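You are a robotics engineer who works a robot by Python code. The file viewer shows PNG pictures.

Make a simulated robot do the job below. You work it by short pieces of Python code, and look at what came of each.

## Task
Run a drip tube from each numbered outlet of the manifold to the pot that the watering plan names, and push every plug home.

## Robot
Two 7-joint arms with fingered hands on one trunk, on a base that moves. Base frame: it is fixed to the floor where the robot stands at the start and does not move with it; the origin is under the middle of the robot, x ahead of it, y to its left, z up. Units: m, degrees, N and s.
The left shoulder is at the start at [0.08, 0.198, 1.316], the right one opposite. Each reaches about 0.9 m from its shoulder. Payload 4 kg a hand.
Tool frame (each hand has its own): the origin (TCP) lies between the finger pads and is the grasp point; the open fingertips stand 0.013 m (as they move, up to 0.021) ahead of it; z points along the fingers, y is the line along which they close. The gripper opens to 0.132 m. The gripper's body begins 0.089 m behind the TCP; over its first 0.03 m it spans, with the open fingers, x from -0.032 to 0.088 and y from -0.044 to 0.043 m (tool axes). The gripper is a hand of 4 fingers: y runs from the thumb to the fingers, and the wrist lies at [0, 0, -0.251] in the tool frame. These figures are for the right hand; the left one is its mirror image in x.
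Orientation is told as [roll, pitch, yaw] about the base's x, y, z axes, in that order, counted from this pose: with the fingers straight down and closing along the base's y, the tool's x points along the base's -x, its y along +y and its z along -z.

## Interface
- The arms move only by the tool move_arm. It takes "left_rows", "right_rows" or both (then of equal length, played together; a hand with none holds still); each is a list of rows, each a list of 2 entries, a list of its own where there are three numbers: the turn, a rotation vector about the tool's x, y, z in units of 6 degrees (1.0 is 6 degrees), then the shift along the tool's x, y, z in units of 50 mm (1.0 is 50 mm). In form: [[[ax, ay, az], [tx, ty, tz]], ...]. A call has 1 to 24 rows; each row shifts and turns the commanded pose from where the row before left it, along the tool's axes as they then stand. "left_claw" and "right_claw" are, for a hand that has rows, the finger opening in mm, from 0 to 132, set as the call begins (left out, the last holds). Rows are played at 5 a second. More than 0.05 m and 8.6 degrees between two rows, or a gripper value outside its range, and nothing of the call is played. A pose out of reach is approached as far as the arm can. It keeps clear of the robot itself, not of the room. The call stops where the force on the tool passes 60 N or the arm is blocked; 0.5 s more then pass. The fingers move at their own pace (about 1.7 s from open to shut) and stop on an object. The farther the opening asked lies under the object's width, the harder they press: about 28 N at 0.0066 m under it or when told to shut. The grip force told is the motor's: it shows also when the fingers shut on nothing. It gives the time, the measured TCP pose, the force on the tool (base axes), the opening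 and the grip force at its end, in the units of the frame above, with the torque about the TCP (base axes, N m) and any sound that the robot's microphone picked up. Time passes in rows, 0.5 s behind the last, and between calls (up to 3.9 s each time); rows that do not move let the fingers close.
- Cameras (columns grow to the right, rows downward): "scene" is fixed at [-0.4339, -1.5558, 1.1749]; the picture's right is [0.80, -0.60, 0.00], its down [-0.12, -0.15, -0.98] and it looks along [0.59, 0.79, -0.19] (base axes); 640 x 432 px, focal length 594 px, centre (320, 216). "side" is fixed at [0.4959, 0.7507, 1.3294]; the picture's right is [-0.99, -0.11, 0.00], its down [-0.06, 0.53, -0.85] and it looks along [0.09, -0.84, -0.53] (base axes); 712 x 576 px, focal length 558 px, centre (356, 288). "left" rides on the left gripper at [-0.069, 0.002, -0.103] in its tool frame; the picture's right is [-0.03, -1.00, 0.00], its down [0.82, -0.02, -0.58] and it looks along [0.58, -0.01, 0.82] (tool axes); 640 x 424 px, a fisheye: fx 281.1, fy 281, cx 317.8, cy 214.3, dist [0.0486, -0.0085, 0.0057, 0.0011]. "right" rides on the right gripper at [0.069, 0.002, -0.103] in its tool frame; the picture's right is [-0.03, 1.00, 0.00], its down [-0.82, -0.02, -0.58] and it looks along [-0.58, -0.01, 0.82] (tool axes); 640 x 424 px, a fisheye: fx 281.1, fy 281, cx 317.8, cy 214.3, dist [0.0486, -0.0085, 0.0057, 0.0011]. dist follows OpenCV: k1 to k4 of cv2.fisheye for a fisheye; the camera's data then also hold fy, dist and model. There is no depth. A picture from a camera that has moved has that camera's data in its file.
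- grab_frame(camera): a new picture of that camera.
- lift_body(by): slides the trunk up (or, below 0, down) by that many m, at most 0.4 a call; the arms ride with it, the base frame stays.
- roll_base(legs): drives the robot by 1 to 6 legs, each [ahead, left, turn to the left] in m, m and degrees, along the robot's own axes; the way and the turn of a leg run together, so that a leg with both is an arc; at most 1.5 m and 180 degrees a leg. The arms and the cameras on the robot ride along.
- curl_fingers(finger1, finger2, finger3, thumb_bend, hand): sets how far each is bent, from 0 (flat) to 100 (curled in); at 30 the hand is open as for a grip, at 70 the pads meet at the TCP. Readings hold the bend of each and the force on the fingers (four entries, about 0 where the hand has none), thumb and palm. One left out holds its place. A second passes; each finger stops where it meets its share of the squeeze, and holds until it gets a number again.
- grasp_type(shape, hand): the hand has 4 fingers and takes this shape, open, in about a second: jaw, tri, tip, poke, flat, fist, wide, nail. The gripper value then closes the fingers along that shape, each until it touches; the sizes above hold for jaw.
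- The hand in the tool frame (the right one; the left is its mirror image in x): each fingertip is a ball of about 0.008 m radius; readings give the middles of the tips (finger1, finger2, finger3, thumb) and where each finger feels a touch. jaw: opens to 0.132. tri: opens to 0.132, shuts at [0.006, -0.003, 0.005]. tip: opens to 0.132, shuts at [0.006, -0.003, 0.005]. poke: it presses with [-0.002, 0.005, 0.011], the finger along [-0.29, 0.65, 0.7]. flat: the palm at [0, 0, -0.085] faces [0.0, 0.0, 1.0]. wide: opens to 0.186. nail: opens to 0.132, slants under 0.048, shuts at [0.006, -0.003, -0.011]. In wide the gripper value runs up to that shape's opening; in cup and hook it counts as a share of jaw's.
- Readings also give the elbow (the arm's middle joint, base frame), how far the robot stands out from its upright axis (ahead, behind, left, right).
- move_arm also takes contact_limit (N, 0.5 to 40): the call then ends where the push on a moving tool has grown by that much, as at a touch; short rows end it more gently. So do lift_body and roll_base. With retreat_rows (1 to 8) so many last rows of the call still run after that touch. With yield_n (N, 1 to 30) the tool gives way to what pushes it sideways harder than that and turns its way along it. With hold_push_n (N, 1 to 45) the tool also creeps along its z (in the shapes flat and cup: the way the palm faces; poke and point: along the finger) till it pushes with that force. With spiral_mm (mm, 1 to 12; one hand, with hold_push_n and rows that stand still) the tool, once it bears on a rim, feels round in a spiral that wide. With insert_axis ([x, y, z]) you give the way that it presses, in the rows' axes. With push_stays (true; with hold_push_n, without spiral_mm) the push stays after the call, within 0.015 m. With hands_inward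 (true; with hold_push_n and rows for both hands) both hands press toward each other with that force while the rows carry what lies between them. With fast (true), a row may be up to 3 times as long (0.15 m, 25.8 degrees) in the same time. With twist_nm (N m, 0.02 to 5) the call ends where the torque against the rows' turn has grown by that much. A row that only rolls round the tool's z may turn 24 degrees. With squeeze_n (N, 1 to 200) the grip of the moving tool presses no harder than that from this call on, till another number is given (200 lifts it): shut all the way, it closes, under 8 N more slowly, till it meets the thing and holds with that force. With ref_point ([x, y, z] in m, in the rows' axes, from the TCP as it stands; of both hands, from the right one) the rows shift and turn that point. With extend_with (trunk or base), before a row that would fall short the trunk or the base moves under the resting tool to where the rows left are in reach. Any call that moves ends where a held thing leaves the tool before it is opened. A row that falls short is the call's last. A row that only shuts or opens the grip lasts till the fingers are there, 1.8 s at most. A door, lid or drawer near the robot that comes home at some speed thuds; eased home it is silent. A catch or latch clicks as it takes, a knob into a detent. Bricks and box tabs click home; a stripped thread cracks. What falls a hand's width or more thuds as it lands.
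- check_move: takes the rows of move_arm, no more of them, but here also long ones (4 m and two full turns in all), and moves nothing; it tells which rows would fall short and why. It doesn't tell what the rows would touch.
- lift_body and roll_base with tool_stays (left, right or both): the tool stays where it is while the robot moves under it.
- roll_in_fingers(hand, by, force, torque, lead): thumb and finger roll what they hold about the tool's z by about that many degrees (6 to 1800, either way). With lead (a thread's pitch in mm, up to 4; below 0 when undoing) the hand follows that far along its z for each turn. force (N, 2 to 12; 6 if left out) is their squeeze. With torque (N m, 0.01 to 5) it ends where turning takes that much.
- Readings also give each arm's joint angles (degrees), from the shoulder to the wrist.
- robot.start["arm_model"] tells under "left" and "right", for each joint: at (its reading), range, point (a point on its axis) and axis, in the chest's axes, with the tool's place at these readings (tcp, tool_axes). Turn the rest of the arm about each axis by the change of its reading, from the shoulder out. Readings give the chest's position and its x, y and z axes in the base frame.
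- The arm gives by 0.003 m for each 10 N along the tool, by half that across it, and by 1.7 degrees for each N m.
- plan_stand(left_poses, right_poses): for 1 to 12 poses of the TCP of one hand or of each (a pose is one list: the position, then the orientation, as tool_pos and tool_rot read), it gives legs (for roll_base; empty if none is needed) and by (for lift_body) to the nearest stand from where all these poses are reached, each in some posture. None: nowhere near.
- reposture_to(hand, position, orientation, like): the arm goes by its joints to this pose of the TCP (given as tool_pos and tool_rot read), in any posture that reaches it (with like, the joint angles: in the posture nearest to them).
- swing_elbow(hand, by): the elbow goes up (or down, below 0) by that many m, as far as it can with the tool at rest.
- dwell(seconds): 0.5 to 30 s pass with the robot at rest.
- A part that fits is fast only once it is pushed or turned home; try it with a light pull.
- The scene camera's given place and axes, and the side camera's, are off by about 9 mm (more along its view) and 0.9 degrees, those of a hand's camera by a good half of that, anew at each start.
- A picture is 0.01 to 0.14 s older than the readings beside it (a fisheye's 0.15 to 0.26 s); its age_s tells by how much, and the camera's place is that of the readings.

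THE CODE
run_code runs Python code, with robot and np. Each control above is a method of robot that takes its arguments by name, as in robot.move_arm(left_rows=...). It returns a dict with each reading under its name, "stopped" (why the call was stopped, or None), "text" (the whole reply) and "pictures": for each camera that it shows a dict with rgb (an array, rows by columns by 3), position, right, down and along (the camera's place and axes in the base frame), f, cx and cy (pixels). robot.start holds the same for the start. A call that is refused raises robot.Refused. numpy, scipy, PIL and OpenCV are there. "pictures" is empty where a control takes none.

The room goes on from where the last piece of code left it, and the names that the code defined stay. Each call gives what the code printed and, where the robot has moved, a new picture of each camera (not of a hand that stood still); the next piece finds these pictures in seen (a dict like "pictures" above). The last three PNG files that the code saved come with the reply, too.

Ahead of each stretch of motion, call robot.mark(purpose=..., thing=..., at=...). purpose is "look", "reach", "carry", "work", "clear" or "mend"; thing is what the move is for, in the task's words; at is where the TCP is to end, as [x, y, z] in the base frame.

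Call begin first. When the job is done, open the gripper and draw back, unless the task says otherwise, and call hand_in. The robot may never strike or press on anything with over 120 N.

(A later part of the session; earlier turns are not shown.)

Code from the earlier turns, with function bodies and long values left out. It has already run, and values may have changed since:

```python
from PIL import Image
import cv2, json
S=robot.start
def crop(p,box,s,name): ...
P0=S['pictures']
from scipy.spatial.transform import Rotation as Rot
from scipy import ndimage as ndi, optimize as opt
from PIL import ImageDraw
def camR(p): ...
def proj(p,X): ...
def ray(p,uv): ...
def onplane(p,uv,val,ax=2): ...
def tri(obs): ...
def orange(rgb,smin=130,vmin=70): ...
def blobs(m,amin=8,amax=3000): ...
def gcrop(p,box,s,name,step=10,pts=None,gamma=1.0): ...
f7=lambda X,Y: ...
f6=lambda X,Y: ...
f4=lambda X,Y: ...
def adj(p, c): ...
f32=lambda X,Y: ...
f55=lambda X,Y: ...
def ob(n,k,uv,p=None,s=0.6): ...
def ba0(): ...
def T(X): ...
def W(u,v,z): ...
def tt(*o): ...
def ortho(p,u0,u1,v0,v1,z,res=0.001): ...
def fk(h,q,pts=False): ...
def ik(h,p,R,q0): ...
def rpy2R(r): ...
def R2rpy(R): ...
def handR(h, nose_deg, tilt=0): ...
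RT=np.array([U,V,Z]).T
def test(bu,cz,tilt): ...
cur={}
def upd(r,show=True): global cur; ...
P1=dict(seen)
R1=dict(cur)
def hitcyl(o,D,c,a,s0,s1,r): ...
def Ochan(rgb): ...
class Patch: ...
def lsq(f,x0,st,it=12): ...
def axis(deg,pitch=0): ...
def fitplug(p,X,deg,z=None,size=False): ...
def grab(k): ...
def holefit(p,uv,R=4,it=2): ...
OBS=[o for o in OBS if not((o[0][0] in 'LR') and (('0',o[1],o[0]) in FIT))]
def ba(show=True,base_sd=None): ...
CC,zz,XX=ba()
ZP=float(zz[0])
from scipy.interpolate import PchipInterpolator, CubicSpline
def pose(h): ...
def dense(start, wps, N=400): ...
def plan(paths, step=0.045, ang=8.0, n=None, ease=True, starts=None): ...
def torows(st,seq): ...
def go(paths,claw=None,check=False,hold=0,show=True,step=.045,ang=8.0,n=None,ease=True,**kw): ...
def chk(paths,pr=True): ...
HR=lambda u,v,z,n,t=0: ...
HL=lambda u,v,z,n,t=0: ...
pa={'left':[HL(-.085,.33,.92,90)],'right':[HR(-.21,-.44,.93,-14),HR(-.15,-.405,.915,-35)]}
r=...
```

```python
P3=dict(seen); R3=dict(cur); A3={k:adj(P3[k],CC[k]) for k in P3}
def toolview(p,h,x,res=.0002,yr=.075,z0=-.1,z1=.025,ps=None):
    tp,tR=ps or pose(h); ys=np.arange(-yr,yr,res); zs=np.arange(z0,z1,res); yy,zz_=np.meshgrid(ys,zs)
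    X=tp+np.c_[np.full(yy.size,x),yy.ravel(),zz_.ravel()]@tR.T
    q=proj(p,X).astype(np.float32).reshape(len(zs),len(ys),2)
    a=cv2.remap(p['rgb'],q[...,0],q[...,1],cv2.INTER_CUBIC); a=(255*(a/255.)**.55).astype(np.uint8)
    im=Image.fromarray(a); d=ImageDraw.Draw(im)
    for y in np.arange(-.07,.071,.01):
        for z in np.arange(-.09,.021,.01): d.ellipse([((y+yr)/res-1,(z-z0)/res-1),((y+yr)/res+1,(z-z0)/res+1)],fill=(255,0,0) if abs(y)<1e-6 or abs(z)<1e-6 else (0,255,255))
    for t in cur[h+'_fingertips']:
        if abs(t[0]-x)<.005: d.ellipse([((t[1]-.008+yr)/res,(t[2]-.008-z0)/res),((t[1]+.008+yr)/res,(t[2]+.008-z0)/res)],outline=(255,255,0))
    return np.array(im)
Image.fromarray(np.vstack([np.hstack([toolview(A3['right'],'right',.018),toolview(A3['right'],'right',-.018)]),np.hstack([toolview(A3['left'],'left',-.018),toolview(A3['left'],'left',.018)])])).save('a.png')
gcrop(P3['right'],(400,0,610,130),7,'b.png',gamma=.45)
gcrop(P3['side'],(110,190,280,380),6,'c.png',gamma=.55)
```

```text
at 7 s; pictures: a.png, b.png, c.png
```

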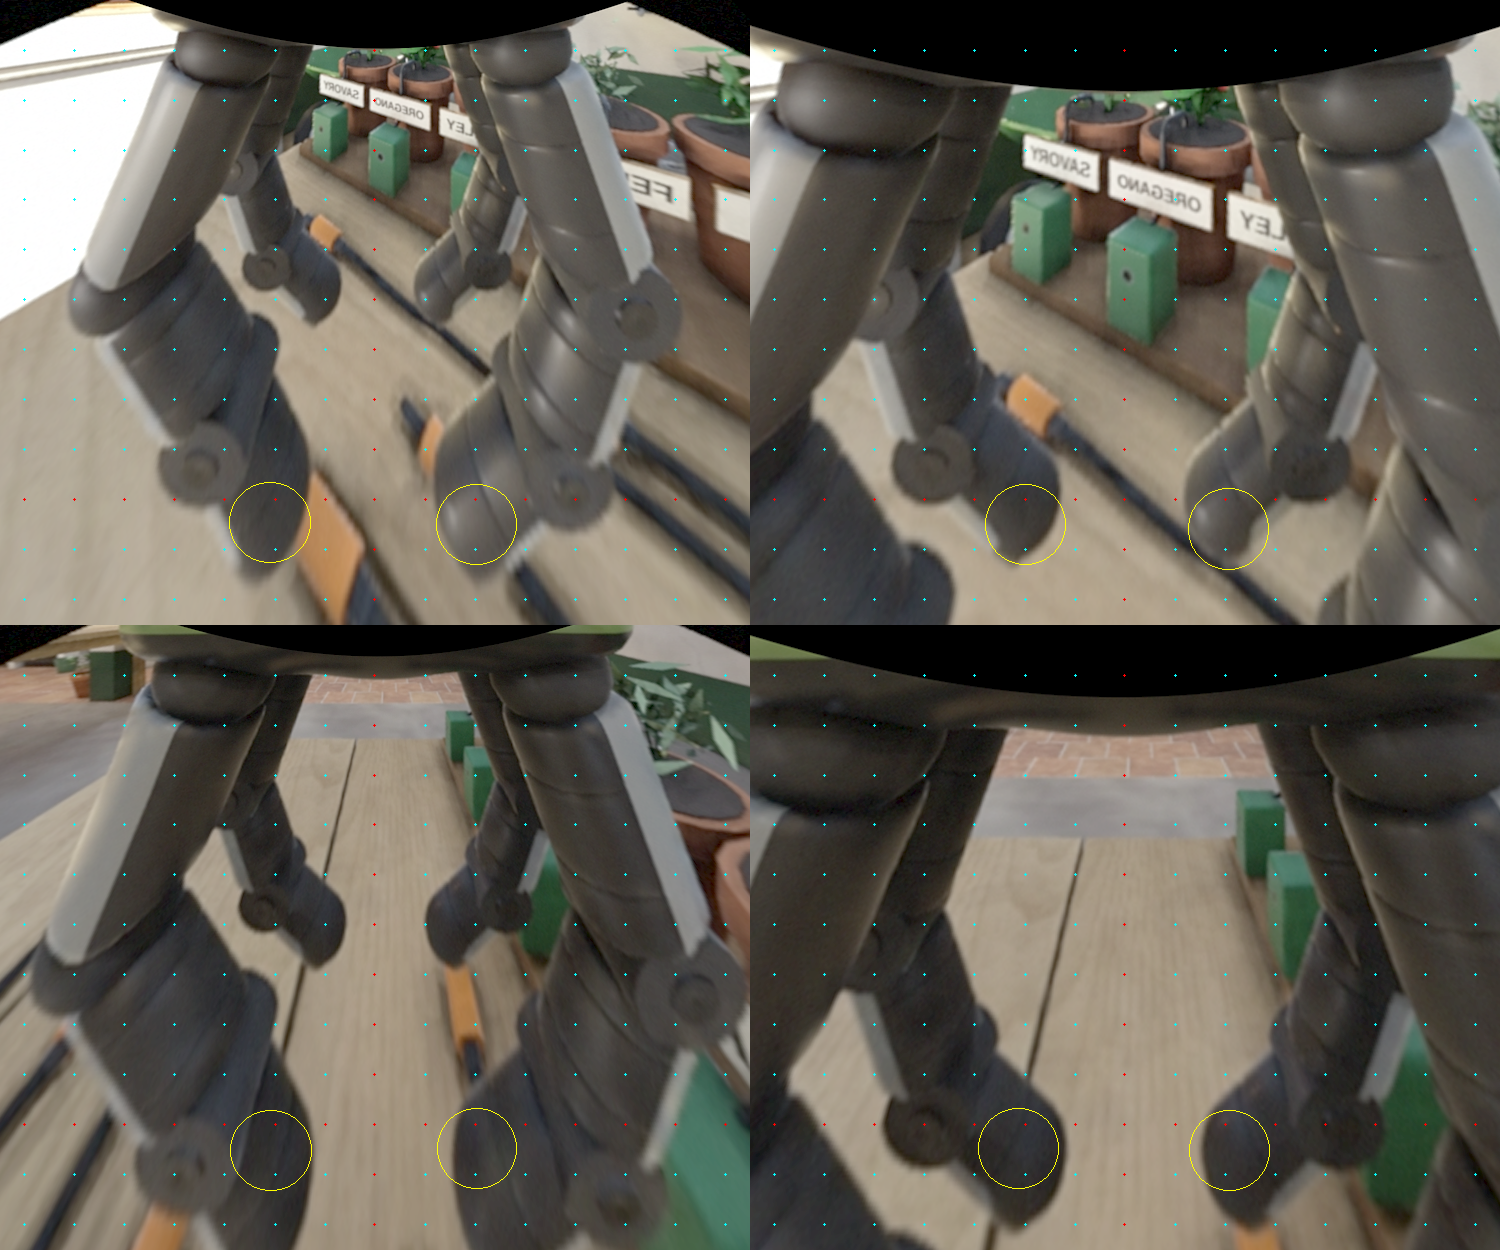

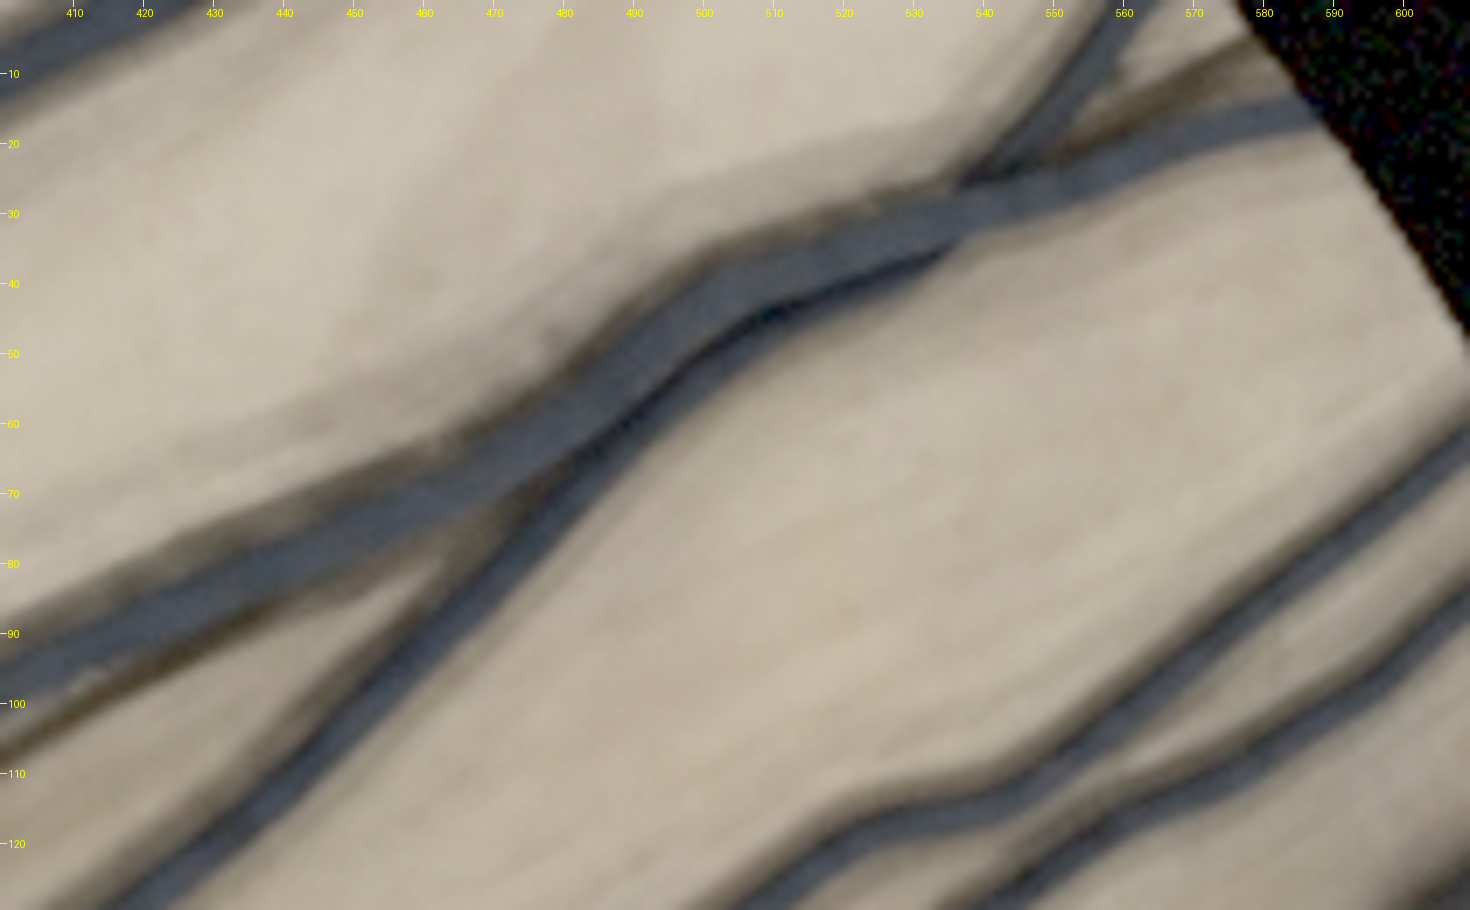

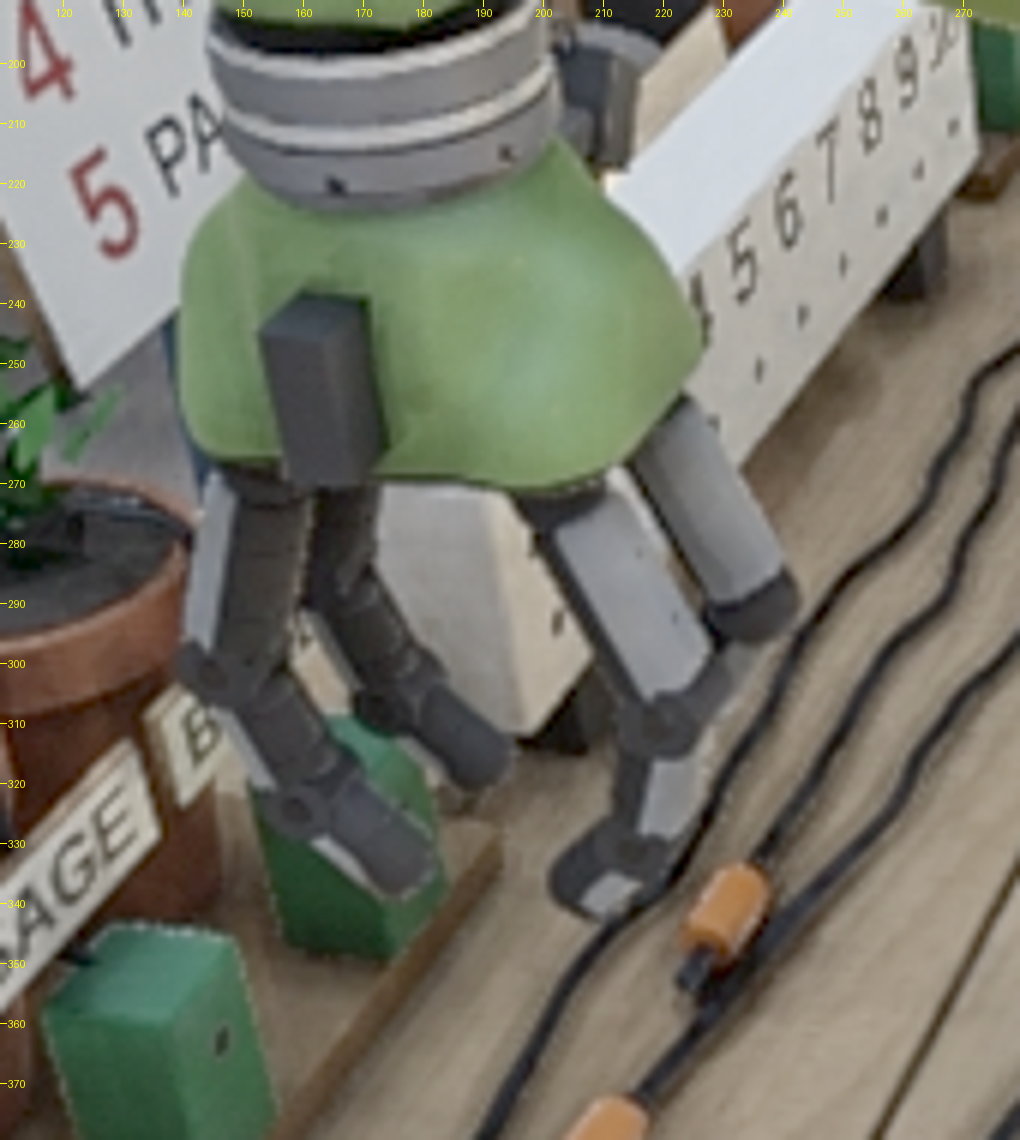

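```python
def addplugs(k,p,names):
    A=adj(p,CC[k])
    for n in names:
        x,e=fitplug(A,XX[n],90 if n[0]=='L' else -90); print(k,n,x,round(e,3),((x[:2]-T(XX[n])[:2])*1000).round(1))
        ob(n,k,proj(A,W(x[0],x[1],ZP))[0],p,.4)
def addholes(k,p,names,R=4,add=True):
    A=adj(p,CC[k])
    for n in names:
        q0=proj(A,XX[n])[0]; q=holefit(p,q0,R,4); print(k,n,q0.round(1),(q-q0).round(1))
        if add: ob(n,k,q,p,.35)
addplugs('right',P3['right'],['R3','R5']); addplugs('left',P3['left'],['L7','L4','L0','L1'])
addholes('right',P3['right'],['SAVORY','OREGANO','DILL','M10'],4)
CC,zz,XX=ba(); ZP=float(zz[0]); print(CC,zz)
A3={k:adj(P3[k],CC[k]) for k in P3}
gcrop(P3['right'],(120,140,520,330),3.6,'a.png',gamma=.45,pts=proj(A3['right'],[XX[n] for n in XX]))
gcrop(P3['left'],(120,130,520,320),3.6,'b.png',gamma=.45,pts=proj(A3['left'],[XX[n] for n in XX]))
```

```text
right R3 [ -0.2739  -0.4408 -93.4632] 0.02 [-2.3 -0. ]
right R5 [ -0.1962  -0.3623 -89.9589] 0.059 [-2.7  0.2]
left L7 [-0.0753  0.3142 84.7109] 0.031 [-3.5 -2.3]
left L4 [-0.234   0.3122 85.7444] 0.024 [-4.5 -3.1]
left L0 [-0.4142  0.3605 88.3567] 0.338 [-5.9 -3.1]
left L1 [-0.3683  0.3588 87.8755] 0.269 [-5.8 -2.8]
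right SAVORY [263.7 343.2] [-1.7 -1.3]
right OREGANO [322.6 321.7] [-1.9 -1.2]
right DILL [560.8 200.3] [ 0.1 -2.4]
right M10 [625.3 155.4] [ 0.6 -2. ]
cost 18.270510694865035 344 [('side', np.float64(0.18)), ('scene', np.float64(0.13)), ('right', np.float64(0.16)), ('left', np.float64(0.1)), ('right', np.float64(0.08)), ('left', np.float64(0.06)), ('right', np.float64(0.08)), ('left', np.float64(0.08))]
[[-0.0708  0.1293 -0.0492 -0.7298  0.3086 -0.5993]
 [-0.1494  0.1843  0.0203 -0.8377 -0.5085 -0.3682]
 [ 0.0688 -0.3529 -0.0936  2.6615 -0.1912  0.5677]
 [ 0.1709 -0.0815 -0.1741  0.4759  0.8098  0.086 ]
 [ 0.0262  0.1163  0.1329 -0.5025 -0.4649 -0.3844]
 [-0.0267 -0.0343  0.1696 -0.0404 -0.7294  0.4217]]
{'scene': array([ 0.0043,  0.0035,  0.0011, -0.0042,  0.022 ,  0.0066]), 'side': array([ 0.0011, -0.001 , -0.0045, -0.0023, -0.006 ,  0.0104]), 'left': array([-0.0004,  0.004 ,  0.0007, -0.0059, -0.0112,  0.0018]), 'right': array([ 0.0011, -0.0029, -0.0006,  0.0049, -0.0059, -0.0091])} [0.8085 0.8503 0.8503]
at 7 s; pictures: a.png, b.png
```

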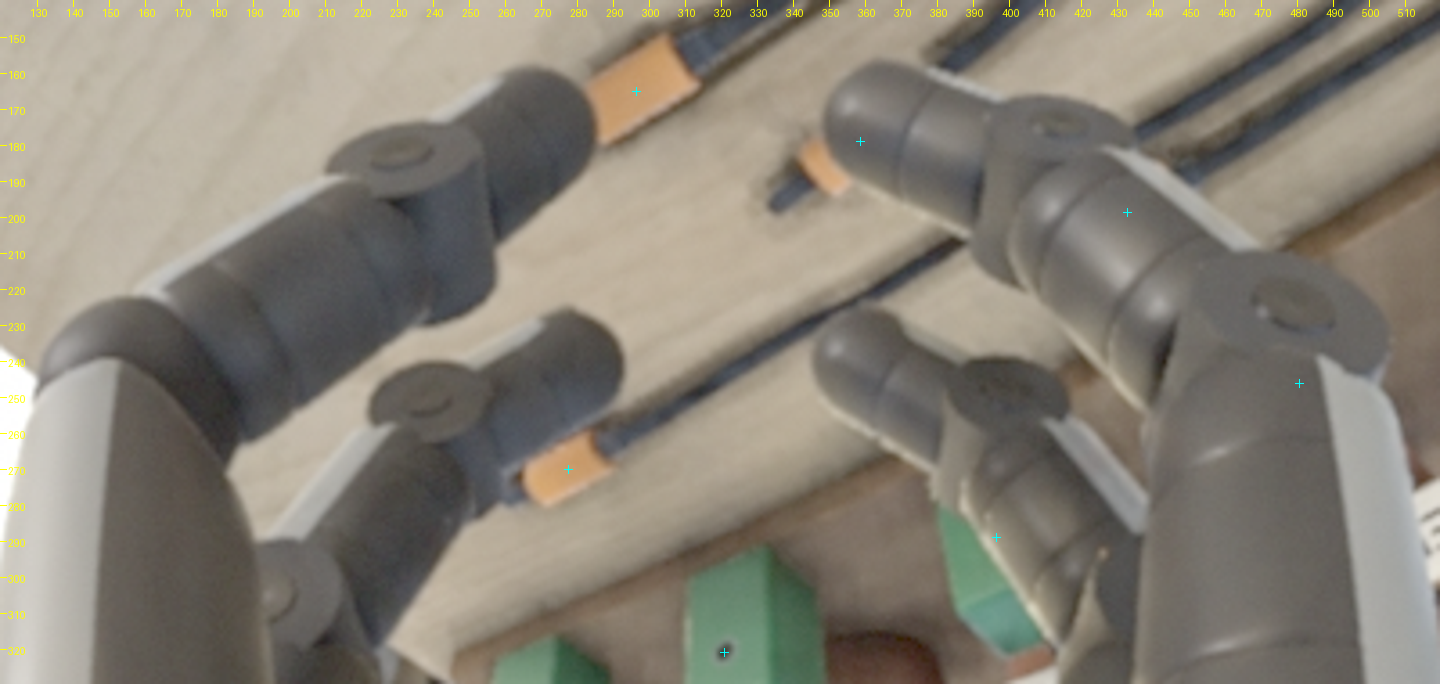

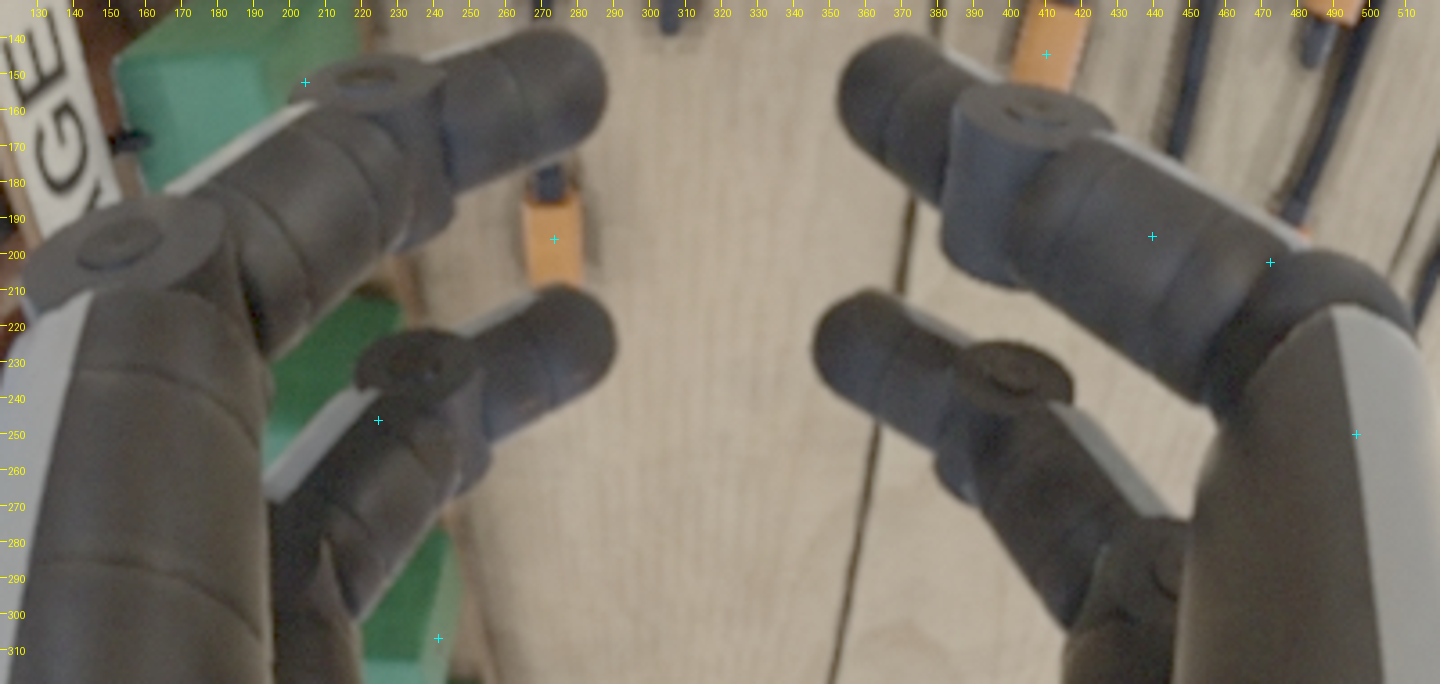

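```python
fr=lambda X,Y:(120+X/3.6-.5,140+Y/3.6-.5); fl=lambda X,Y:(120+X/3.6-.5,130+Y/3.6-.5)
NOM={'right':dict(position=np.array([.069,.002,-.103])),'left':dict(position=np.array([-.069,.002,-.103]))}
def tooled(p,ps):
    tp,tR=ps; q=dict(p); q['position']=tR.T@(p['position']-tp)
    for a in('right','down','along'): q[a]=tR.T@p[a]
    return q
for h in('left','right'):
    qs=[tooled(P[h],(np.array(Rr[h+'_tool_pos']),rpy2R(Rr[h+'_tool_rot']))) for P,Rr in((P0,S),(P1,R1),(P3,R3))]
    print(h,[q['position'] for q in qs],[q['along'] for q in qs])
    NOM[h]={**qs[0],**{a:np.mean([q[a] for q in qs],0) for a in('position','right','down','along')}}
TIP=[('right',(.018,-.0208,.005),[fr(*a) for a in[(597,130),(585,95),(560,73),(590,165)]]),
('right',(.018,.0208,.005),[fr(*a) for a in[(824,125),(838,85),(865,63),(835,160)]]),
('right',(-.018,-.0208,.005),[fr(*a) for a in[(624,368),(612,335),(588,315),(617,398)]]),
('right',(-.018,.0208,.005),[fr(*a) for a in[(812,356),(822,328),(845,311),(820,387)]]),
('left',(-.018,.021,.005),[fl(*a) for a in[(608,92),(597,55),(570,33),(597,128)]]),
('left',(-.018,-.021,.005),[fl(*a) for a in[(837,100),(850,60),(875,39),(850,140)]]),
('left',(.018,.021,.005),[fl(*a) for a in[(618,343),(607,310),(585,290),(608,373)]]),
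('left',(.018,-.021,.005),[fl(*a) for a in[(812,348),(822,318),(845,298),(822,378)]])]
def tipres(C):
    r=[]
    for h,c,uv in TIP:
        A=adj(NOM[h],C[h]); d=ray(A,uv); v=np.array(c)-A['position']; r+=list(np.linalg.norm(np.cross(d,v),axis=1)-.008)
    return np.array(r)
print((tipres(CC)*1000).round(1).reshape(-1,4))
EXTRA=[lambda C,zs:tipres(C)/.0003]
def ba(show=True):
    names=sorted({o[0] for o in OBS}); cams=['scene','side','left','right']; pics=[]
    for o in OBS:
        if not any(o[2] is q[1] for q in pics): pics.append((o[1],o[2]))
    grp=[(k,p,[names.index(o[0]) for o in OBS if o[2] is p],np.array([o[3] for o in OBS if o[2] is p]),np.array([o[4] for o in OBS if o[2] is p])) for k,p in pics]
    hp=[i for i,g in enumerate(grp) if g[0] in('left','right')]; n0=27+6*len(hp)
    kind=np.array([0 if n[0] in 'RL' else 1 if n[1:].isdigit() else 2 for n in names])
    def res(v,det=False):
        C={k:v[6*i:6*i+6] for i,k in enumerate(cams)}; X=v[n0:].reshape(-1,3); r=[f(C,v[24:27]) for f in EXTRA]; D=[]
        for k in cams:
            s=1 if k in('scene','side') else .55
            r+=[C[k][:3]/(0.006*s),C[k][3:]/(np.radians(.65)*s)]
        for i,(k,p,idx,uv,sg) in enumerate(grp):
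            c=C[k].copy()
            if i in hp:
                e=v[27+6*hp.index(i):33+6*hp.index(i)]; c=c+e; r+=[e[:3]/.0005,e[3:]/np.radians(.1)]
            e=(proj(adj(p,c),X[idx])-uv); r.append((e/sg[:,None]).ravel()); D.append((k,float(np.sqrt((e**2).mean()).round(2))))
        r.append((X[:,2]-v[24:27][kind])/.0003)
        return D if det else np.concatenate(r)
    v=np.r_[np.concatenate([CC[k] for k in cams]),zz,np.zeros(6*len(hp)),np.concatenate([XX[n] for n in names])]
    s=opt.least_squares(res,v,loss='soft_l1',x_scale=.001,max_nfev=40); v=s.x
    if show: print('cost',s.cost,len(s.fun),res(v,True)); print((v[27:n0].reshape(-1,6)*1000).round(1))
    return {k:v[6*i:6*i+6] for i,k in enumerate(cams)},v[24:27],dict(zip(names,v[n0:].reshape(-1,3)))
CC,zz,XX=ba(); ZP=float(zz[0]); print(CC,zz); print((tipres(CC)*1000).round(1).reshape(-1,4))
for n in XX: print(n,T(XX[n]),end='; ')
print()
Ar,Al=adj(NOM['right'],CC['right']),adj(NOM['left'],CC['left'])
for w in(.008,.0095,.011):
    print(w,onplane(Ar,[fr(402,152),fr(1057,124),fr(1293,302)],.018+w,0).ravel(),onplane(Ar,[fr(430,400),fr(1008,392),fr(277,595)],-.018+w,0).ravel())
    print(w,onplane(Al,[fl(370,78),fl(1035,110),fl(120,243)],-.018-w,0).ravel(),onplane(Al,[fl(415,365),fl(1012,376)],.018-w,0).ravel())
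print(onplane(Ar,[fr(1390,325),fr(1137,140)],.018+.0095,0))
```

```text
left [array([-0.0689,  0.0031, -0.1035]), array([-0.0713,  0.0017, -0.1032]), array([-0.0698,  0.0019, -0.1036])] [array([ 0.5773, -0.0167,  0.8164]), array([ 0.5771, -0.0154,  0.8165]), array([ 0.5786, -0.0133,  0.8155])]
right [array([ 0.0685,  0.0028, -0.1024]), array([ 0.0688,  0.002 , -0.1044]), array([ 0.0682,  0.003 , -0.1041])] [array([-0.5779, -0.0138,  0.816 ]), array([-0.5774, -0.0152,  0.8163]), array([-0.5782, -0.0157,  0.8157])]
[[ 0.5 -0.5 -1.2  1.3]
 [-1.6 -2.2 -1.7 -0.6]
 [ 1.3 -0.2 -1.4  2.2]
 [-1.5 -2.  -2.3 -0.6]
 [-2.  -1.6 -0.8 -1.6]
 [ 0.9  0.7  0.4  0.8]
 [-1.9 -2.4 -1.8 -1. ]
 [ 1.4  0.5 -0.5  1.5]]
cost 30.921430873607534 376 [('side', 0.18), ('scene', 0.13), ('right', 0.17), ('left', 0.1), ('right', 0.08), ('left', 0.06), ('right', 0.09), ('left', 0.12)]
[[-0.1  0.1 -0.1 -0.5  0.2 -1. ]
 [-0.8  0.3  0.  -2.1 -2.1 -0.3]
 [ 0.2 -0.5 -0.2  3.3  0.1  0.2]
 [ 0.1 -0.2 -0.2  0.7  0.6 -0.1]
 [ 0.1  0.1  0.2 -0.5 -0.2 -0.6]
 [-0.1 -0.6 -0.1  1.2 -0.3  0.4]]
{'scene': array([ 0.0061,  0.0055,  0.0019, -0.005 ,  0.021 ,  0.0073]), 'side': array([ 0.0015,  0.0024, -0.0012, -0.0015, -0.0056,  0.0092]), 'left': array([ 0.001 ,  0.0031,  0.0049, -0.0037, -0.0095, -0.0001]), 'right': array([-0.0001, -0.0048,  0.0024,  0.005 , -0.0057, -0.0096])} [0.8053 0.8466 0.8468]
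[[-0.4 -0.5 -0.4 -0.2]
 [-0.2 -0.2 -0.  -0.5]
 [ 0.2 -0.  -0.   0.3]
 [ 0.   0.3  0.2 -0.6]
 [-0.1  0.  -0.2 -0.2]
 [-0.1 -0.   0.  -0.3]
 [-0.  -0.1 -0.  -0.3]
 [ 0.1 -0.  -0.1 -0.3]]
BASIL [-0.0035  0.2507  0.8468]; CHIVES [-0.0043  0.4275  0.8468]; DILL [-0.002  -0.2475  0.8468]; FENNEL [-0.0013 -0.3358  0.8468]; L0 [-0.412   0.3629  0.8052]; L1 [-0.3665  0.3611  0.8053]; L2 [-0.3     0.4672  0.8054]; L3 [-0.2397  0.4014  0.8053]; L4 [-0.2336  0.3152  0.8054]; L5 [-0.2007  0.3948  0.8053]; L6 [-0.1613  0.3464  0.8053]; L7 [-0.0766  0.3171  0.8055]; L8 [-0.0712  0.2259  0.8053]; L9 [-0.0444  0.4013  0.8053]; M1 [-0.0036  0.1637  0.8466]; M10 [-0.0022 -0.1595  0.8466]; M2 [-0.0034  0.1279  0.8466]; M3 [-0.0032  0.0917  0.8466]; M4 [-0.0031  0.0558  0.8466]; M5 [-0.0029  0.0201  0.8466]; M6 [-0.0028 -0.016   0.8466]; M7 [-0.0024 -0.0518  0.8465]; M8 [-0.0025 -0.0879  0.8465]; M9 [-0.0025 -0.1238  0.8465]; MINT [-0.0049  0.516   0.8468]; OREGANO [-0.0009 -0.5123  0.8468]; PARSLEY [-0.0007 -0.4238  0.8468]; R0 [-0.4073 -0.3927  0.8054]; R1 [-0.3619 -0.3946  0.8053]; R2 [-0.3306 -0.2882  0.8053]; R3 [-0.274  -0.4392  0.8053]; R4 [-0.2368 -0.3528  0.8054]; R5 [-0.1966 -0.3609  0.8053]; R6 [-0.1418 -0.4356  0.8054]; R7 [-0.1005 -0.401   0.8053]; R8 [-0.057  -0.5299  0.8053]; R9 [-0.0433 -0.3543  0.8053]; SAGE [-0.004   0.3394  0.8468]; SAVORY [-0.0007 -0.6001  0.8469]; THYME [-0.0049  0.6046  0.8468]; 
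0.008 [ 0.026  -0.0298 -0.0141  0.026   0.0353 -0.0097  0.026   0.0472 -0.04  ] [-0.01   -0.0346 -0.0103 -0.01    0.0355 -0.0097 -0.01   -0.0446 -0.0407]
0.008 [-0.026   0.0358 -0.0088 -0.026  -0.0301 -0.0135 -0.026   0.0476 -0.0404] [ 0.01    0.0358 -0.0102  0.01   -0.0354 -0.0099]
0.0095 [ 0.0275 -0.0287 -0.0169  0.0275  0.0342 -0.0127  0.0275  0.0458 -0.042 ] [-0.0085 -0.0339 -0.012  -0.0085  0.0349 -0.0114 -0.0085 -0.0437 -0.0418]
0.0095 [-0.0275  0.0344 -0.0124 -0.0275 -0.0289 -0.0169 -0.0275  0.0458 -0.0428] [ 0.0085  0.0351 -0.012   0.0085 -0.0347 -0.0118]
0.011 [ 0.029  -0.0277 -0.0197  0.029   0.0331 -0.0156  0.029   0.0443 -0.044 ] [-0.007  -0.0332 -0.0136 -0.007   0.0343 -0.013  -0.007  -0.0428 -0.0428]
0.011 [-0.029   0.0331 -0.016  -0.029  -0.0277 -0.0203 -0.029   0.044  -0.0451] [ 0.007   0.0344 -0.0139  0.007  -0.0339 -0.0136]
[[ 0.0275  0.0533 -0.0452]
 [ 0.0275  0.0416 -0.0158]]
at 7 s; pictures: none, as the robot has not moved
```

```python
BACK=.021
def gpose(h,x,z):
    n=axis(x[2]); p=W(x[0],x[1],z)-BACK*n; return (p,handR(h,x[2]))
PG={'left':np.r_[T(XX['L7'])[:2],85.],'right':np.r_[T(XX['R6'])[:2],-91.5]}
pa={h:[gpose(h,PG[h],.858)] for h in PG}
r=go(pa,check=True)
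if 'fall short' not in r['text']:
    robot.mark(purpose='reach',thing='plugs of the first drip tube',at=[float(x) for x in pa['left'][-1][0]])
    r=go(pa,claw={'left':22,'right':22})
    for h in PG:
        p=r['pictures'][h]; x,e=fitplug(adj(p,CC[h]),W(*PG[h][:2],ZP),PG[h][2]); print(h,x,e,PG[h]); print(tooled(p,pose(h))['position'])
```

```text
9 rows: every row is in reach
left fingertips at the last pose, as now bent (base frame): [[0.78, 0.149, 0.853], [0.787, 0.184, 0.853], [0.745, 0.192, 0.853], [0.739, 0.157, 0.853]]
right fingertips at the last pose, as now bent (base frame): [[0.656, -0.516, 0.853], [0.651, -0.552, 0.853], [0.612, -0.547, 0.853], [0.615, -0.511, 0.853]]
t 8.8 stopped None chest [0.2721, -0.0891, 1.3275]
left uvz [-0.0797  0.2954  0.8595] rot [-0.1, 0.0, -100.6] F [ 0.4 -0.2  0.7] w 0.0222 g 0.1 ff [0.1, 0.0, 0.0, 0.1, 0.1, 0.0]
right uvz [-0.1399 -0.4175  0.8575] rot [-0.1, -0.1, -97.0] F [-0.5  0.6 -0.6] w 0.022 g 0.0 ff [0.0, 0.0, 0.1, 0.1, 0.0, 0.1]
  err left [-1.3 -0.9  1.5] [ 0.   0.1 -0.1] q [15.2, -16.1, 59.6, 61.0, 131.7, 131.8, 111.1]
  err right [ 1.3 -2.8 -0.5] [-0.1  0.1 -0. ] q [33.4, -8.9, 37.3, 83.1, 122.1, 145.1, 90.5]
   ["left joints allow a turn about the tool's z of: [290.0, -70.0]", "right joints allow a turn about the tool's z of: [90.0, -280.0]"]
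Traceback (most recent call last):
  File "code19", line 12, in <module>
    p=r['pictures'][h]; x,e=fitplug(adj(p,CC[h]),W(*PG[h][:2],ZP),PG[h][2]); print(h,x,e,PG[h]); print(tooled(p,pose(h))['position'])
      ~~~~~~~~~~~~~^^^
KeyError: 'left'
at 9 s; pictures: scene, right, left, side
```

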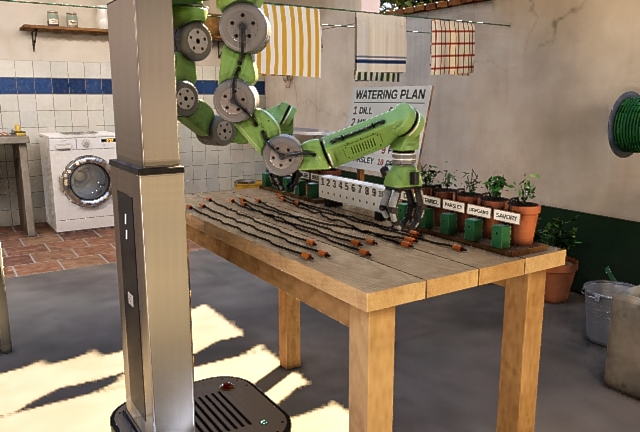

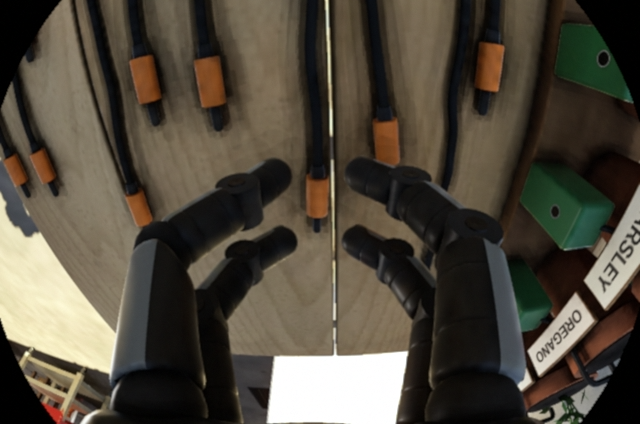

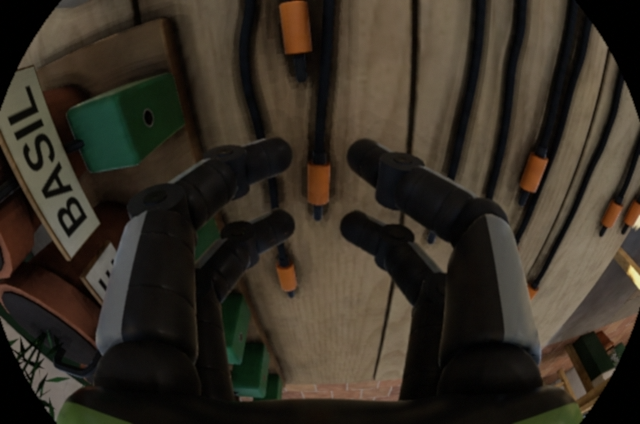

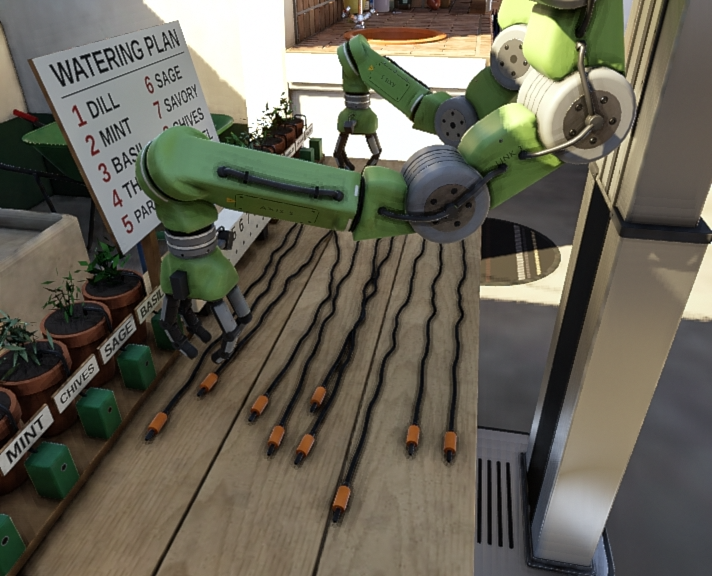

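```python
P4=dict(seen); R4=dict(cur)
MNT={'left':[],'right':[]}
def logmount(P,Rr):
    for h in('left','right'):
        if h in P: MNT[h].append(tooled(P[h],(np.array(Rr[h+'_tool_pos']),rpy2R(Rr[h+'_tool_rot']))))
for P,Rr in((P0,S),(P1,R1),(P3,R3),(P4,R4)): logmount(P,Rr)
for h in MNT: print(h,np.array([np.r_[q['position'],q['along'],q['right']] for q in MNT[h]]))
addplugs('left',P4['left'],['L7','L9','L4']); addplugs('right',P4['right'],['R6','R5','R4','R9'])
addholes('left',P4['left'],['BASIL'],8); addholes('right',P4['right'],['PARSLEY','FENNEL'],7)
```

```text
left [[-0.0689  0.0031 -0.1035  0.5773 -0.0167  0.8164 -0.0275 -0.9996 -0.001 ]
 [-0.0713  0.0017 -0.1032  0.5771 -0.0154  0.8165 -0.0257 -0.9997 -0.0007]
 [-0.0698  0.0019 -0.1036  0.5786 -0.0133  0.8155 -0.0248 -0.9998  0.0012]
 [-0.0696  0.0033 -0.1025  0.5785 -0.0132  0.8156 -0.025  -0.9998  0.0014]]
right [[ 0.0685  0.0028 -0.1024 -0.5779 -0.0138  0.816  -0.0231  0.9997  0.0005]
 [ 0.0688  0.002  -0.1044 -0.5774 -0.0152  0.8163 -0.025   0.9997  0.0007]
 [ 0.0682  0.003  -0.1041 -0.5782 -0.0157  0.8157 -0.0263  0.9996  0.0006]
 [ 0.0723  0.0015 -0.1029 -0.5777 -0.0116  0.8162 -0.0234  0.9997 -0.0024]]
left L7 [-0.0765  0.3161 84.9072] 0.036 [ 0.2 -1.1]
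left L9 [-0.0444  0.3998 89.5218] 0.041 [-0.1 -1.5]
left L4 [-0.2323  0.3138 84.9621] 0.027 [ 1.3 -1.5]
right R6 [ -0.1423  -0.4332 -93.3586] 0.03 [-0.6  2.4]
right R5 [ -0.1964  -0.3586 -90.2991] 0.016 [0.2 2.3]
right R4 [ -0.2362  -0.3504 -89.9244] 0.013 [0.6 2.3]
right R9 [ -0.0436  -0.3521 -90.1049] 0.022 [-0.3  2.3]
left BASIL [145.2 112.3] [2.6 4.8]
right PARSLEY [555.2 213.4] [-0.5 -2.3]
right FENNEL [603.1  61.9] [-0.3 -3.7]
at 9 s; pictures: none, as the robot has not moved
```

```python
for h,s in(('left',-1),('right',1)):
    al=np.array([-s*.5778,-.0144,.816]); al/=np.linalg.norm(al); rt=np.array([-.025,s*.9997,0]); rt-=al*(al@rt); rt/=np.linalg.norm(rt)
    NOM[h]={**NOM[h],'position':np.array([s*.0693,.0023,-.1032]),'along':al,'right':rt,'down':np.cross(al,rt)}; NOM[h].pop('rgb',None)
def fuse(h,p,Rr):
    # mean of the two noisy pose readings; returns the tool pose and sets the picture's pose to match
    tp,tR=np.array(Rr[h+'_tool_pos']),rpy2R(Rr[h+'_tool_rot']); R2=camR(p)@camR(NOM[h]).T; p2=p['position']-R2@NOM[h]['position']
    Rm=Rot.from_matrix([tR,R2]).mean().as_matrix(); pm=(tp+p2)/2
    p['position']=pm+Rm@NOM[h]['position']; p['right'],p['down'],p['along']=(Rm@camR(NOM[h])).T; p['tool']=(pm,Rm); return p
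for P,Rr in((P0,S),(P1,R1),(P3,R3),(P4,R4)):
    for h in('left','right'): fuse(h,P[h],Rr)
import inspect
def ba(show=True,ps=.0008):
    names=sorted({o[0] for o in OBS}); cams=['scene','side','left','right']; pics=[]
    for o in OBS:
        if not any(o[2] is q[1] for q in pics): pics.append((o[1],o[2]))
    grp=[(k,p,[names.index(o[0]) for o in OBS if o[2] is p],np.array([o[3] for o in OBS if o[2] is p]),np.array([o[4] for o in OBS if o[2] is p])) for k,p in pics]
    hp=[i for i,g in enumerate(grp) if g[0] in('left','right')]; n0=27+6*len(hp)
    kind=np.array([0 if n[0] in 'RL' else 1 if n[1:].isdigit() else 2 for n in names])
    def res(v,det=False):
        C={k:v[6*i:6*i+6] for i,k in enumerate(cams)}; X=v[n0:].reshape(-1,3); r=[f(C,v[24:27]) for f in EXTRA]; D=[]
        for k in cams:
            s=1 if k in('scene','side') else .55
            r+=[C[k][:3]/(0.006*s),C[k][3:]/(np.radians(.65)*s)]
        for i,(k,p,idx,uv,sg) in enumerate(grp):
            c=C[k].copy()
            if i in hp:
                e=v[27+6*hp.index(i):33+6*hp.index(i)]; c=c+e; r+=[e[:3]/ps,e[3:]/np.radians(.1)]
            e=(proj(adj(p,c),X[idx])-uv); r.append((e/sg[:,None]).ravel()); D.append((k,float(np.sqrt((e**2).mean()).round(2))))
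        r.append((X[:,2]-v[24:27][kind])/.0002)
        return D if det else np.concatenate(r)
    v=np.r_[np.concatenate([CC[k] for k in cams]),zz,np.zeros(6*len(hp)),np.concatenate([XX[n] for n in names])]
    s=opt.least_squares(res,v,loss='soft_l1',x_scale=.001,max_nfev=40); v=s.x
    if show: print('cost',s.cost,len(s.fun),res(v,True)); print((v[27:n0].reshape(-1,6)*1000).round(1))
    return {k:v[6*i:6*i+6] for i,k in enumerate(cams)},v[24:27],dict(zip(names,v[n0:].reshape(-1,3)))
CC,zz,XX=ba(); ZP=float(zz[0]); print(CC,zz)
for n in XX: print(n,T(XX[n]),end='; ')
print()
for h in PG:
    x,e=fitplug(adj(P4[h],CC[h]),W(*PG[h][:2],ZP),PG[h][2]); tp,tR=P4[h]['tool']; print(h,x,e,'in tool',tR.T@(W(x[0],x[1],ZP)-tp)); PG[h]=x
```

```text
cost 32.20461829619296 408 [('side', 0.23), ('scene', 0.13), ('right', 0.18), ('left', 0.08), ('right', 0.1), ('left', 0.04), ('right', 0.09), ('left', 0.07), ('left', 0.06), ('right', 0.06)]
[[-0.1 -0.2 -0.   0.2  0.6 -0.9]
 [-0.5  0.2  0.  -0.5 -0.6 -0.5]
 [-0.1 -0.8 -0.4  2.5 -0.4  0.5]
 [ 0.2 -0.1 -0.2  0.2  0.3 -0. ]
 [ 0.4  0.2  0.2 -0.7 -0.7  0.1]
 [-0.  -1.2 -0.2  0.8 -0.3  0.2]
 [-0.2  0.4 -0.1 -0.6 -0.4  0.6]
 [ 0.  -0.1 -0.2 -0.1  0.5 -1.5]]
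{'scene': array([ 0.0069,  0.0058,  0.0035, -0.0047,  0.0205,  0.0065]), 'side': array([ 0.0019,  0.0022, -0.0003, -0.0013, -0.0059,  0.0088]), 'left': array([ 0.001 ,  0.0024,  0.0046, -0.0061, -0.0088,  0.0014]), 'right': array([ 0.0001, -0.0039,  0.0022,  0.0053, -0.0053, -0.0107])} [0.8055 0.8469 0.8474]
BASIL [-0.005   0.2529  0.8475]; CHIVES [-0.0052  0.4275  0.8474]; DILL [-0.0024 -0.2475  0.8474]; FENNEL [-0.0017 -0.3358  0.8474]; L0 [-0.4121  0.3624  0.8055]; L1 [-0.3666  0.3606  0.8055]; L2 [-0.3001  0.4666  0.8055]; L3 [-0.2399  0.4009  0.8055]; L4 [-0.2338  0.3146  0.8055]; L5 [-0.2009  0.3942  0.8055]; L6 [-0.1616  0.3459  0.8055]; L7 [-0.077   0.3165  0.8056]; L8 [-0.0715  0.2254  0.8055]; L9 [-0.0447  0.4007  0.8055]; M1 [-0.004   0.1637  0.8469]; M10 [-0.0023 -0.1593  0.8469]; M2 [-0.0037  0.1279  0.8469]; M3 [-0.0036  0.0917  0.8469]; M4 [-0.0034  0.0559  0.8469]; M5 [-0.0032  0.0201  0.8469]; M6 [-0.0031 -0.0159  0.8469]; M7 [-0.0027 -0.0517  0.8469]; M8 [-0.0028 -0.0877  0.8469]; M9 [-0.0027 -0.1236  0.8469]; MINT [-0.0057  0.5159  0.8474]; OREGANO [-0.0011 -0.5118  0.8474]; PARSLEY [-0.0016 -0.4237  0.8475]; R0 [-0.4071 -0.3928  0.8056]; R1 [-0.3618 -0.3946  0.8055]; R2 [-0.3304 -0.2882  0.8055]; R3 [-0.2738 -0.4392  0.8055]; R4 [-0.2366 -0.3526  0.8055]; R5 [-0.1964 -0.3608  0.8055]; R6 [-0.1419 -0.4355  0.8056]; R7 [-0.1004 -0.4008  0.8055]; R8 [-0.0568 -0.5296  0.8055]; R9 [-0.043  -0.3539  0.8055]; SAGE [-0.0048  0.3395  0.8474]; SAVORY [-0.0008 -0.5996  0.8474]; THYME [-0.0059  0.6043  0.8474]; 
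left [-0.0773  0.3159 84.7991] 0.03567903823459354 in tool [0.0208 0.0001 0.0536]
right [ -0.142   -0.4357 -93.3411] 0.029090403750720268 in tool [-0.0197 -0.0014  0.0518]
at 9 s; pictures: none, as the robot has not moved
```

```python
ZERO=[[0,0,0],[0,0,0]]
def rel(h,dtool=(0,0,0),dw=(0,0,0),R=None):
    p,Q=pose(h); return (p+Q@np.array(dtool,float)+RT@np.array(dw,float),Q if R is None else R)
robot.mark(purpose='reach',thing='plugs of the first drip tube',at=[float(x) for x in gpose('left',PG['left'],.812)[0]])
r=go({'left':[rel('left',(0,0,.0455))],'right':[rel('right',(.0012,-.0012,.0437))]},step=.025)
r=upd(robot.move_arm(left_rows=[ZERO]*4,right_rows=[ZERO]*4,hold_push_n=3)); print(r['text'])
```

```text
t 9.7 stopped None chest [0.2723, -0.0882, 1.3216]
left uvz [-0.0782  0.2966  0.8153] rot [-0.1, -0.1, -100.6] F [ 0.5 -0.7  1.7] w 0.0227 g 0.0 ff [0.3, 0.3, 0.0, 0.1, 1.1, 0.1]
right uvz [-0.1396 -0.4151  0.8131] rot [0.0, -0.1, -96.8] F [1.4 0.9 2.7] w 0.0224 g 0.1 ff [1.6, 0.9, 1.2, 0.0, 0.1, 0.1]
  err left [1.7 1.2 1.3] [-0.1  0.   0. ] q [15.3, -13.1, 51.3, 61.8, 136.5, 124.5, 115.8]
  err right [ 1.6  1.2 -0.7] [-0.  -0.1  0.2] q [33.3, -6.1, 28.4, 84.3, 129.3, 135.3, 97.7]
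   ["left joints allow a turn about the tool's z of: [300.0, -60.0]", "right joints allow a turn about the tool's z of: [80.0, -280.0]"]
t 10.6 stopped None chest [0.2723, -0.0887, 1.3214]
left uvz [-0.078   0.2967  0.8158] rot [0.2, 0.0, -100.6] F [-0.1 -1.4  3. ] w 0.0222 g 0.2 ff [1.5, 1.3, 0.0, 0.0, 0.0, 0.0]
right uvz [-0.1395 -0.4151  0.8134] rot [0.0, -0.1, -96.8] F [-0.2 -0.2  2.7] w 0.0223 g 0.1 ff [1.5, 0.0, 1.9, 0.0, 0.0, 0.0]
clock: 10.6
left_tool_pos: [0.7633, 0.1716, 0.8158]
left_tool_rot: [0.2, 0.0, -100.6]
left_contact_force: [-0.2, -1.4, 3.0]
left_mean force: [-0.13, -0.91, 2.94]
left_wrist_torque: [0.01, -0.05, 0.0]
left_width: 0.0222
left_grasp_force: 0.2
left_shape: jaw
left_bend: [63.0, 63.0, 64.0, 63.0]
left_finger forces: [1.5, 1.3, 0.0, 0.0, 0.0, 0.0]
left_fingertips: [[-0.0184, 0.0186, 0.0057], [0.0184, 0.0185, 0.0059], [0.0174, -0.0183, 0.0051], [-0.0179, -0.0194, 0.0046]]
left_touch: [[-0.0187, 0.0182, 0.0148], [0.0168, 0.0175, 0.0146], -, -]
left_joint angles: [15.3, -13.2, 51.3, 62.0, 136.5, 124.4, 115.7]
left_elbow: [0.4591, 0.119, 1.0485]
right_tool_pos: [0.6344, -0.5312, 0.8134]
right_tool_rot: [0.0, -0.1, -96.8]
right_contact_force: [-0.2, -0.2, 2.7]
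right_mean force: [-0.42, 0.64, 3.88]
right_wrist_torque: [-0.02, 0.0, -0.04]
right_width: 0.0223
right_grasp_force: 0.1
right_shape: jaw
right_bend: [64.0, 63.0, 64.0, 63.0]
right_finger forces: [1.5, 0.0, 1.9, 0.0, 0.0, 0.0]
right_fingertips: [[0.0179, 0.0195, 0.0051], [-0.0183, 0.0186, 0.0047], [-0.0184, -0.0187, 0.0053], [0.0182, -0.0193, 0.0048]]
right_touch: [[0.0197, 0.0187, 0.0152], -, [-0.0174, -0.0176, 0.0156], -]
right_joint angles: [33.2, -6.1, 28.5, 84.3, 129.2, 135.5, 97.7]
right_elbow: [0.3954, -0.3434, 1.0117]
left joints allow a turn about the tool's z of: [300.0, -60.0]
right joints allow a turn about the tool's z of: [80.0, -280.0]
trunk travel left (down, up): [-0.729, 0.111]
robot x, y, heading: [0.2708, -0.0893, -5.0]
stands out: [0.528, 0.275, 0.361, 0.462]
chest position: [0.2723, -0.0887, 1.3214]
chest axes: [[0.996, -0.0893, -0.0012], [0.0893, 0.996, 0.0003], [0.0012, -0.0004, 1.0]]
at 11 s; pictures: scene, right, left, side
```

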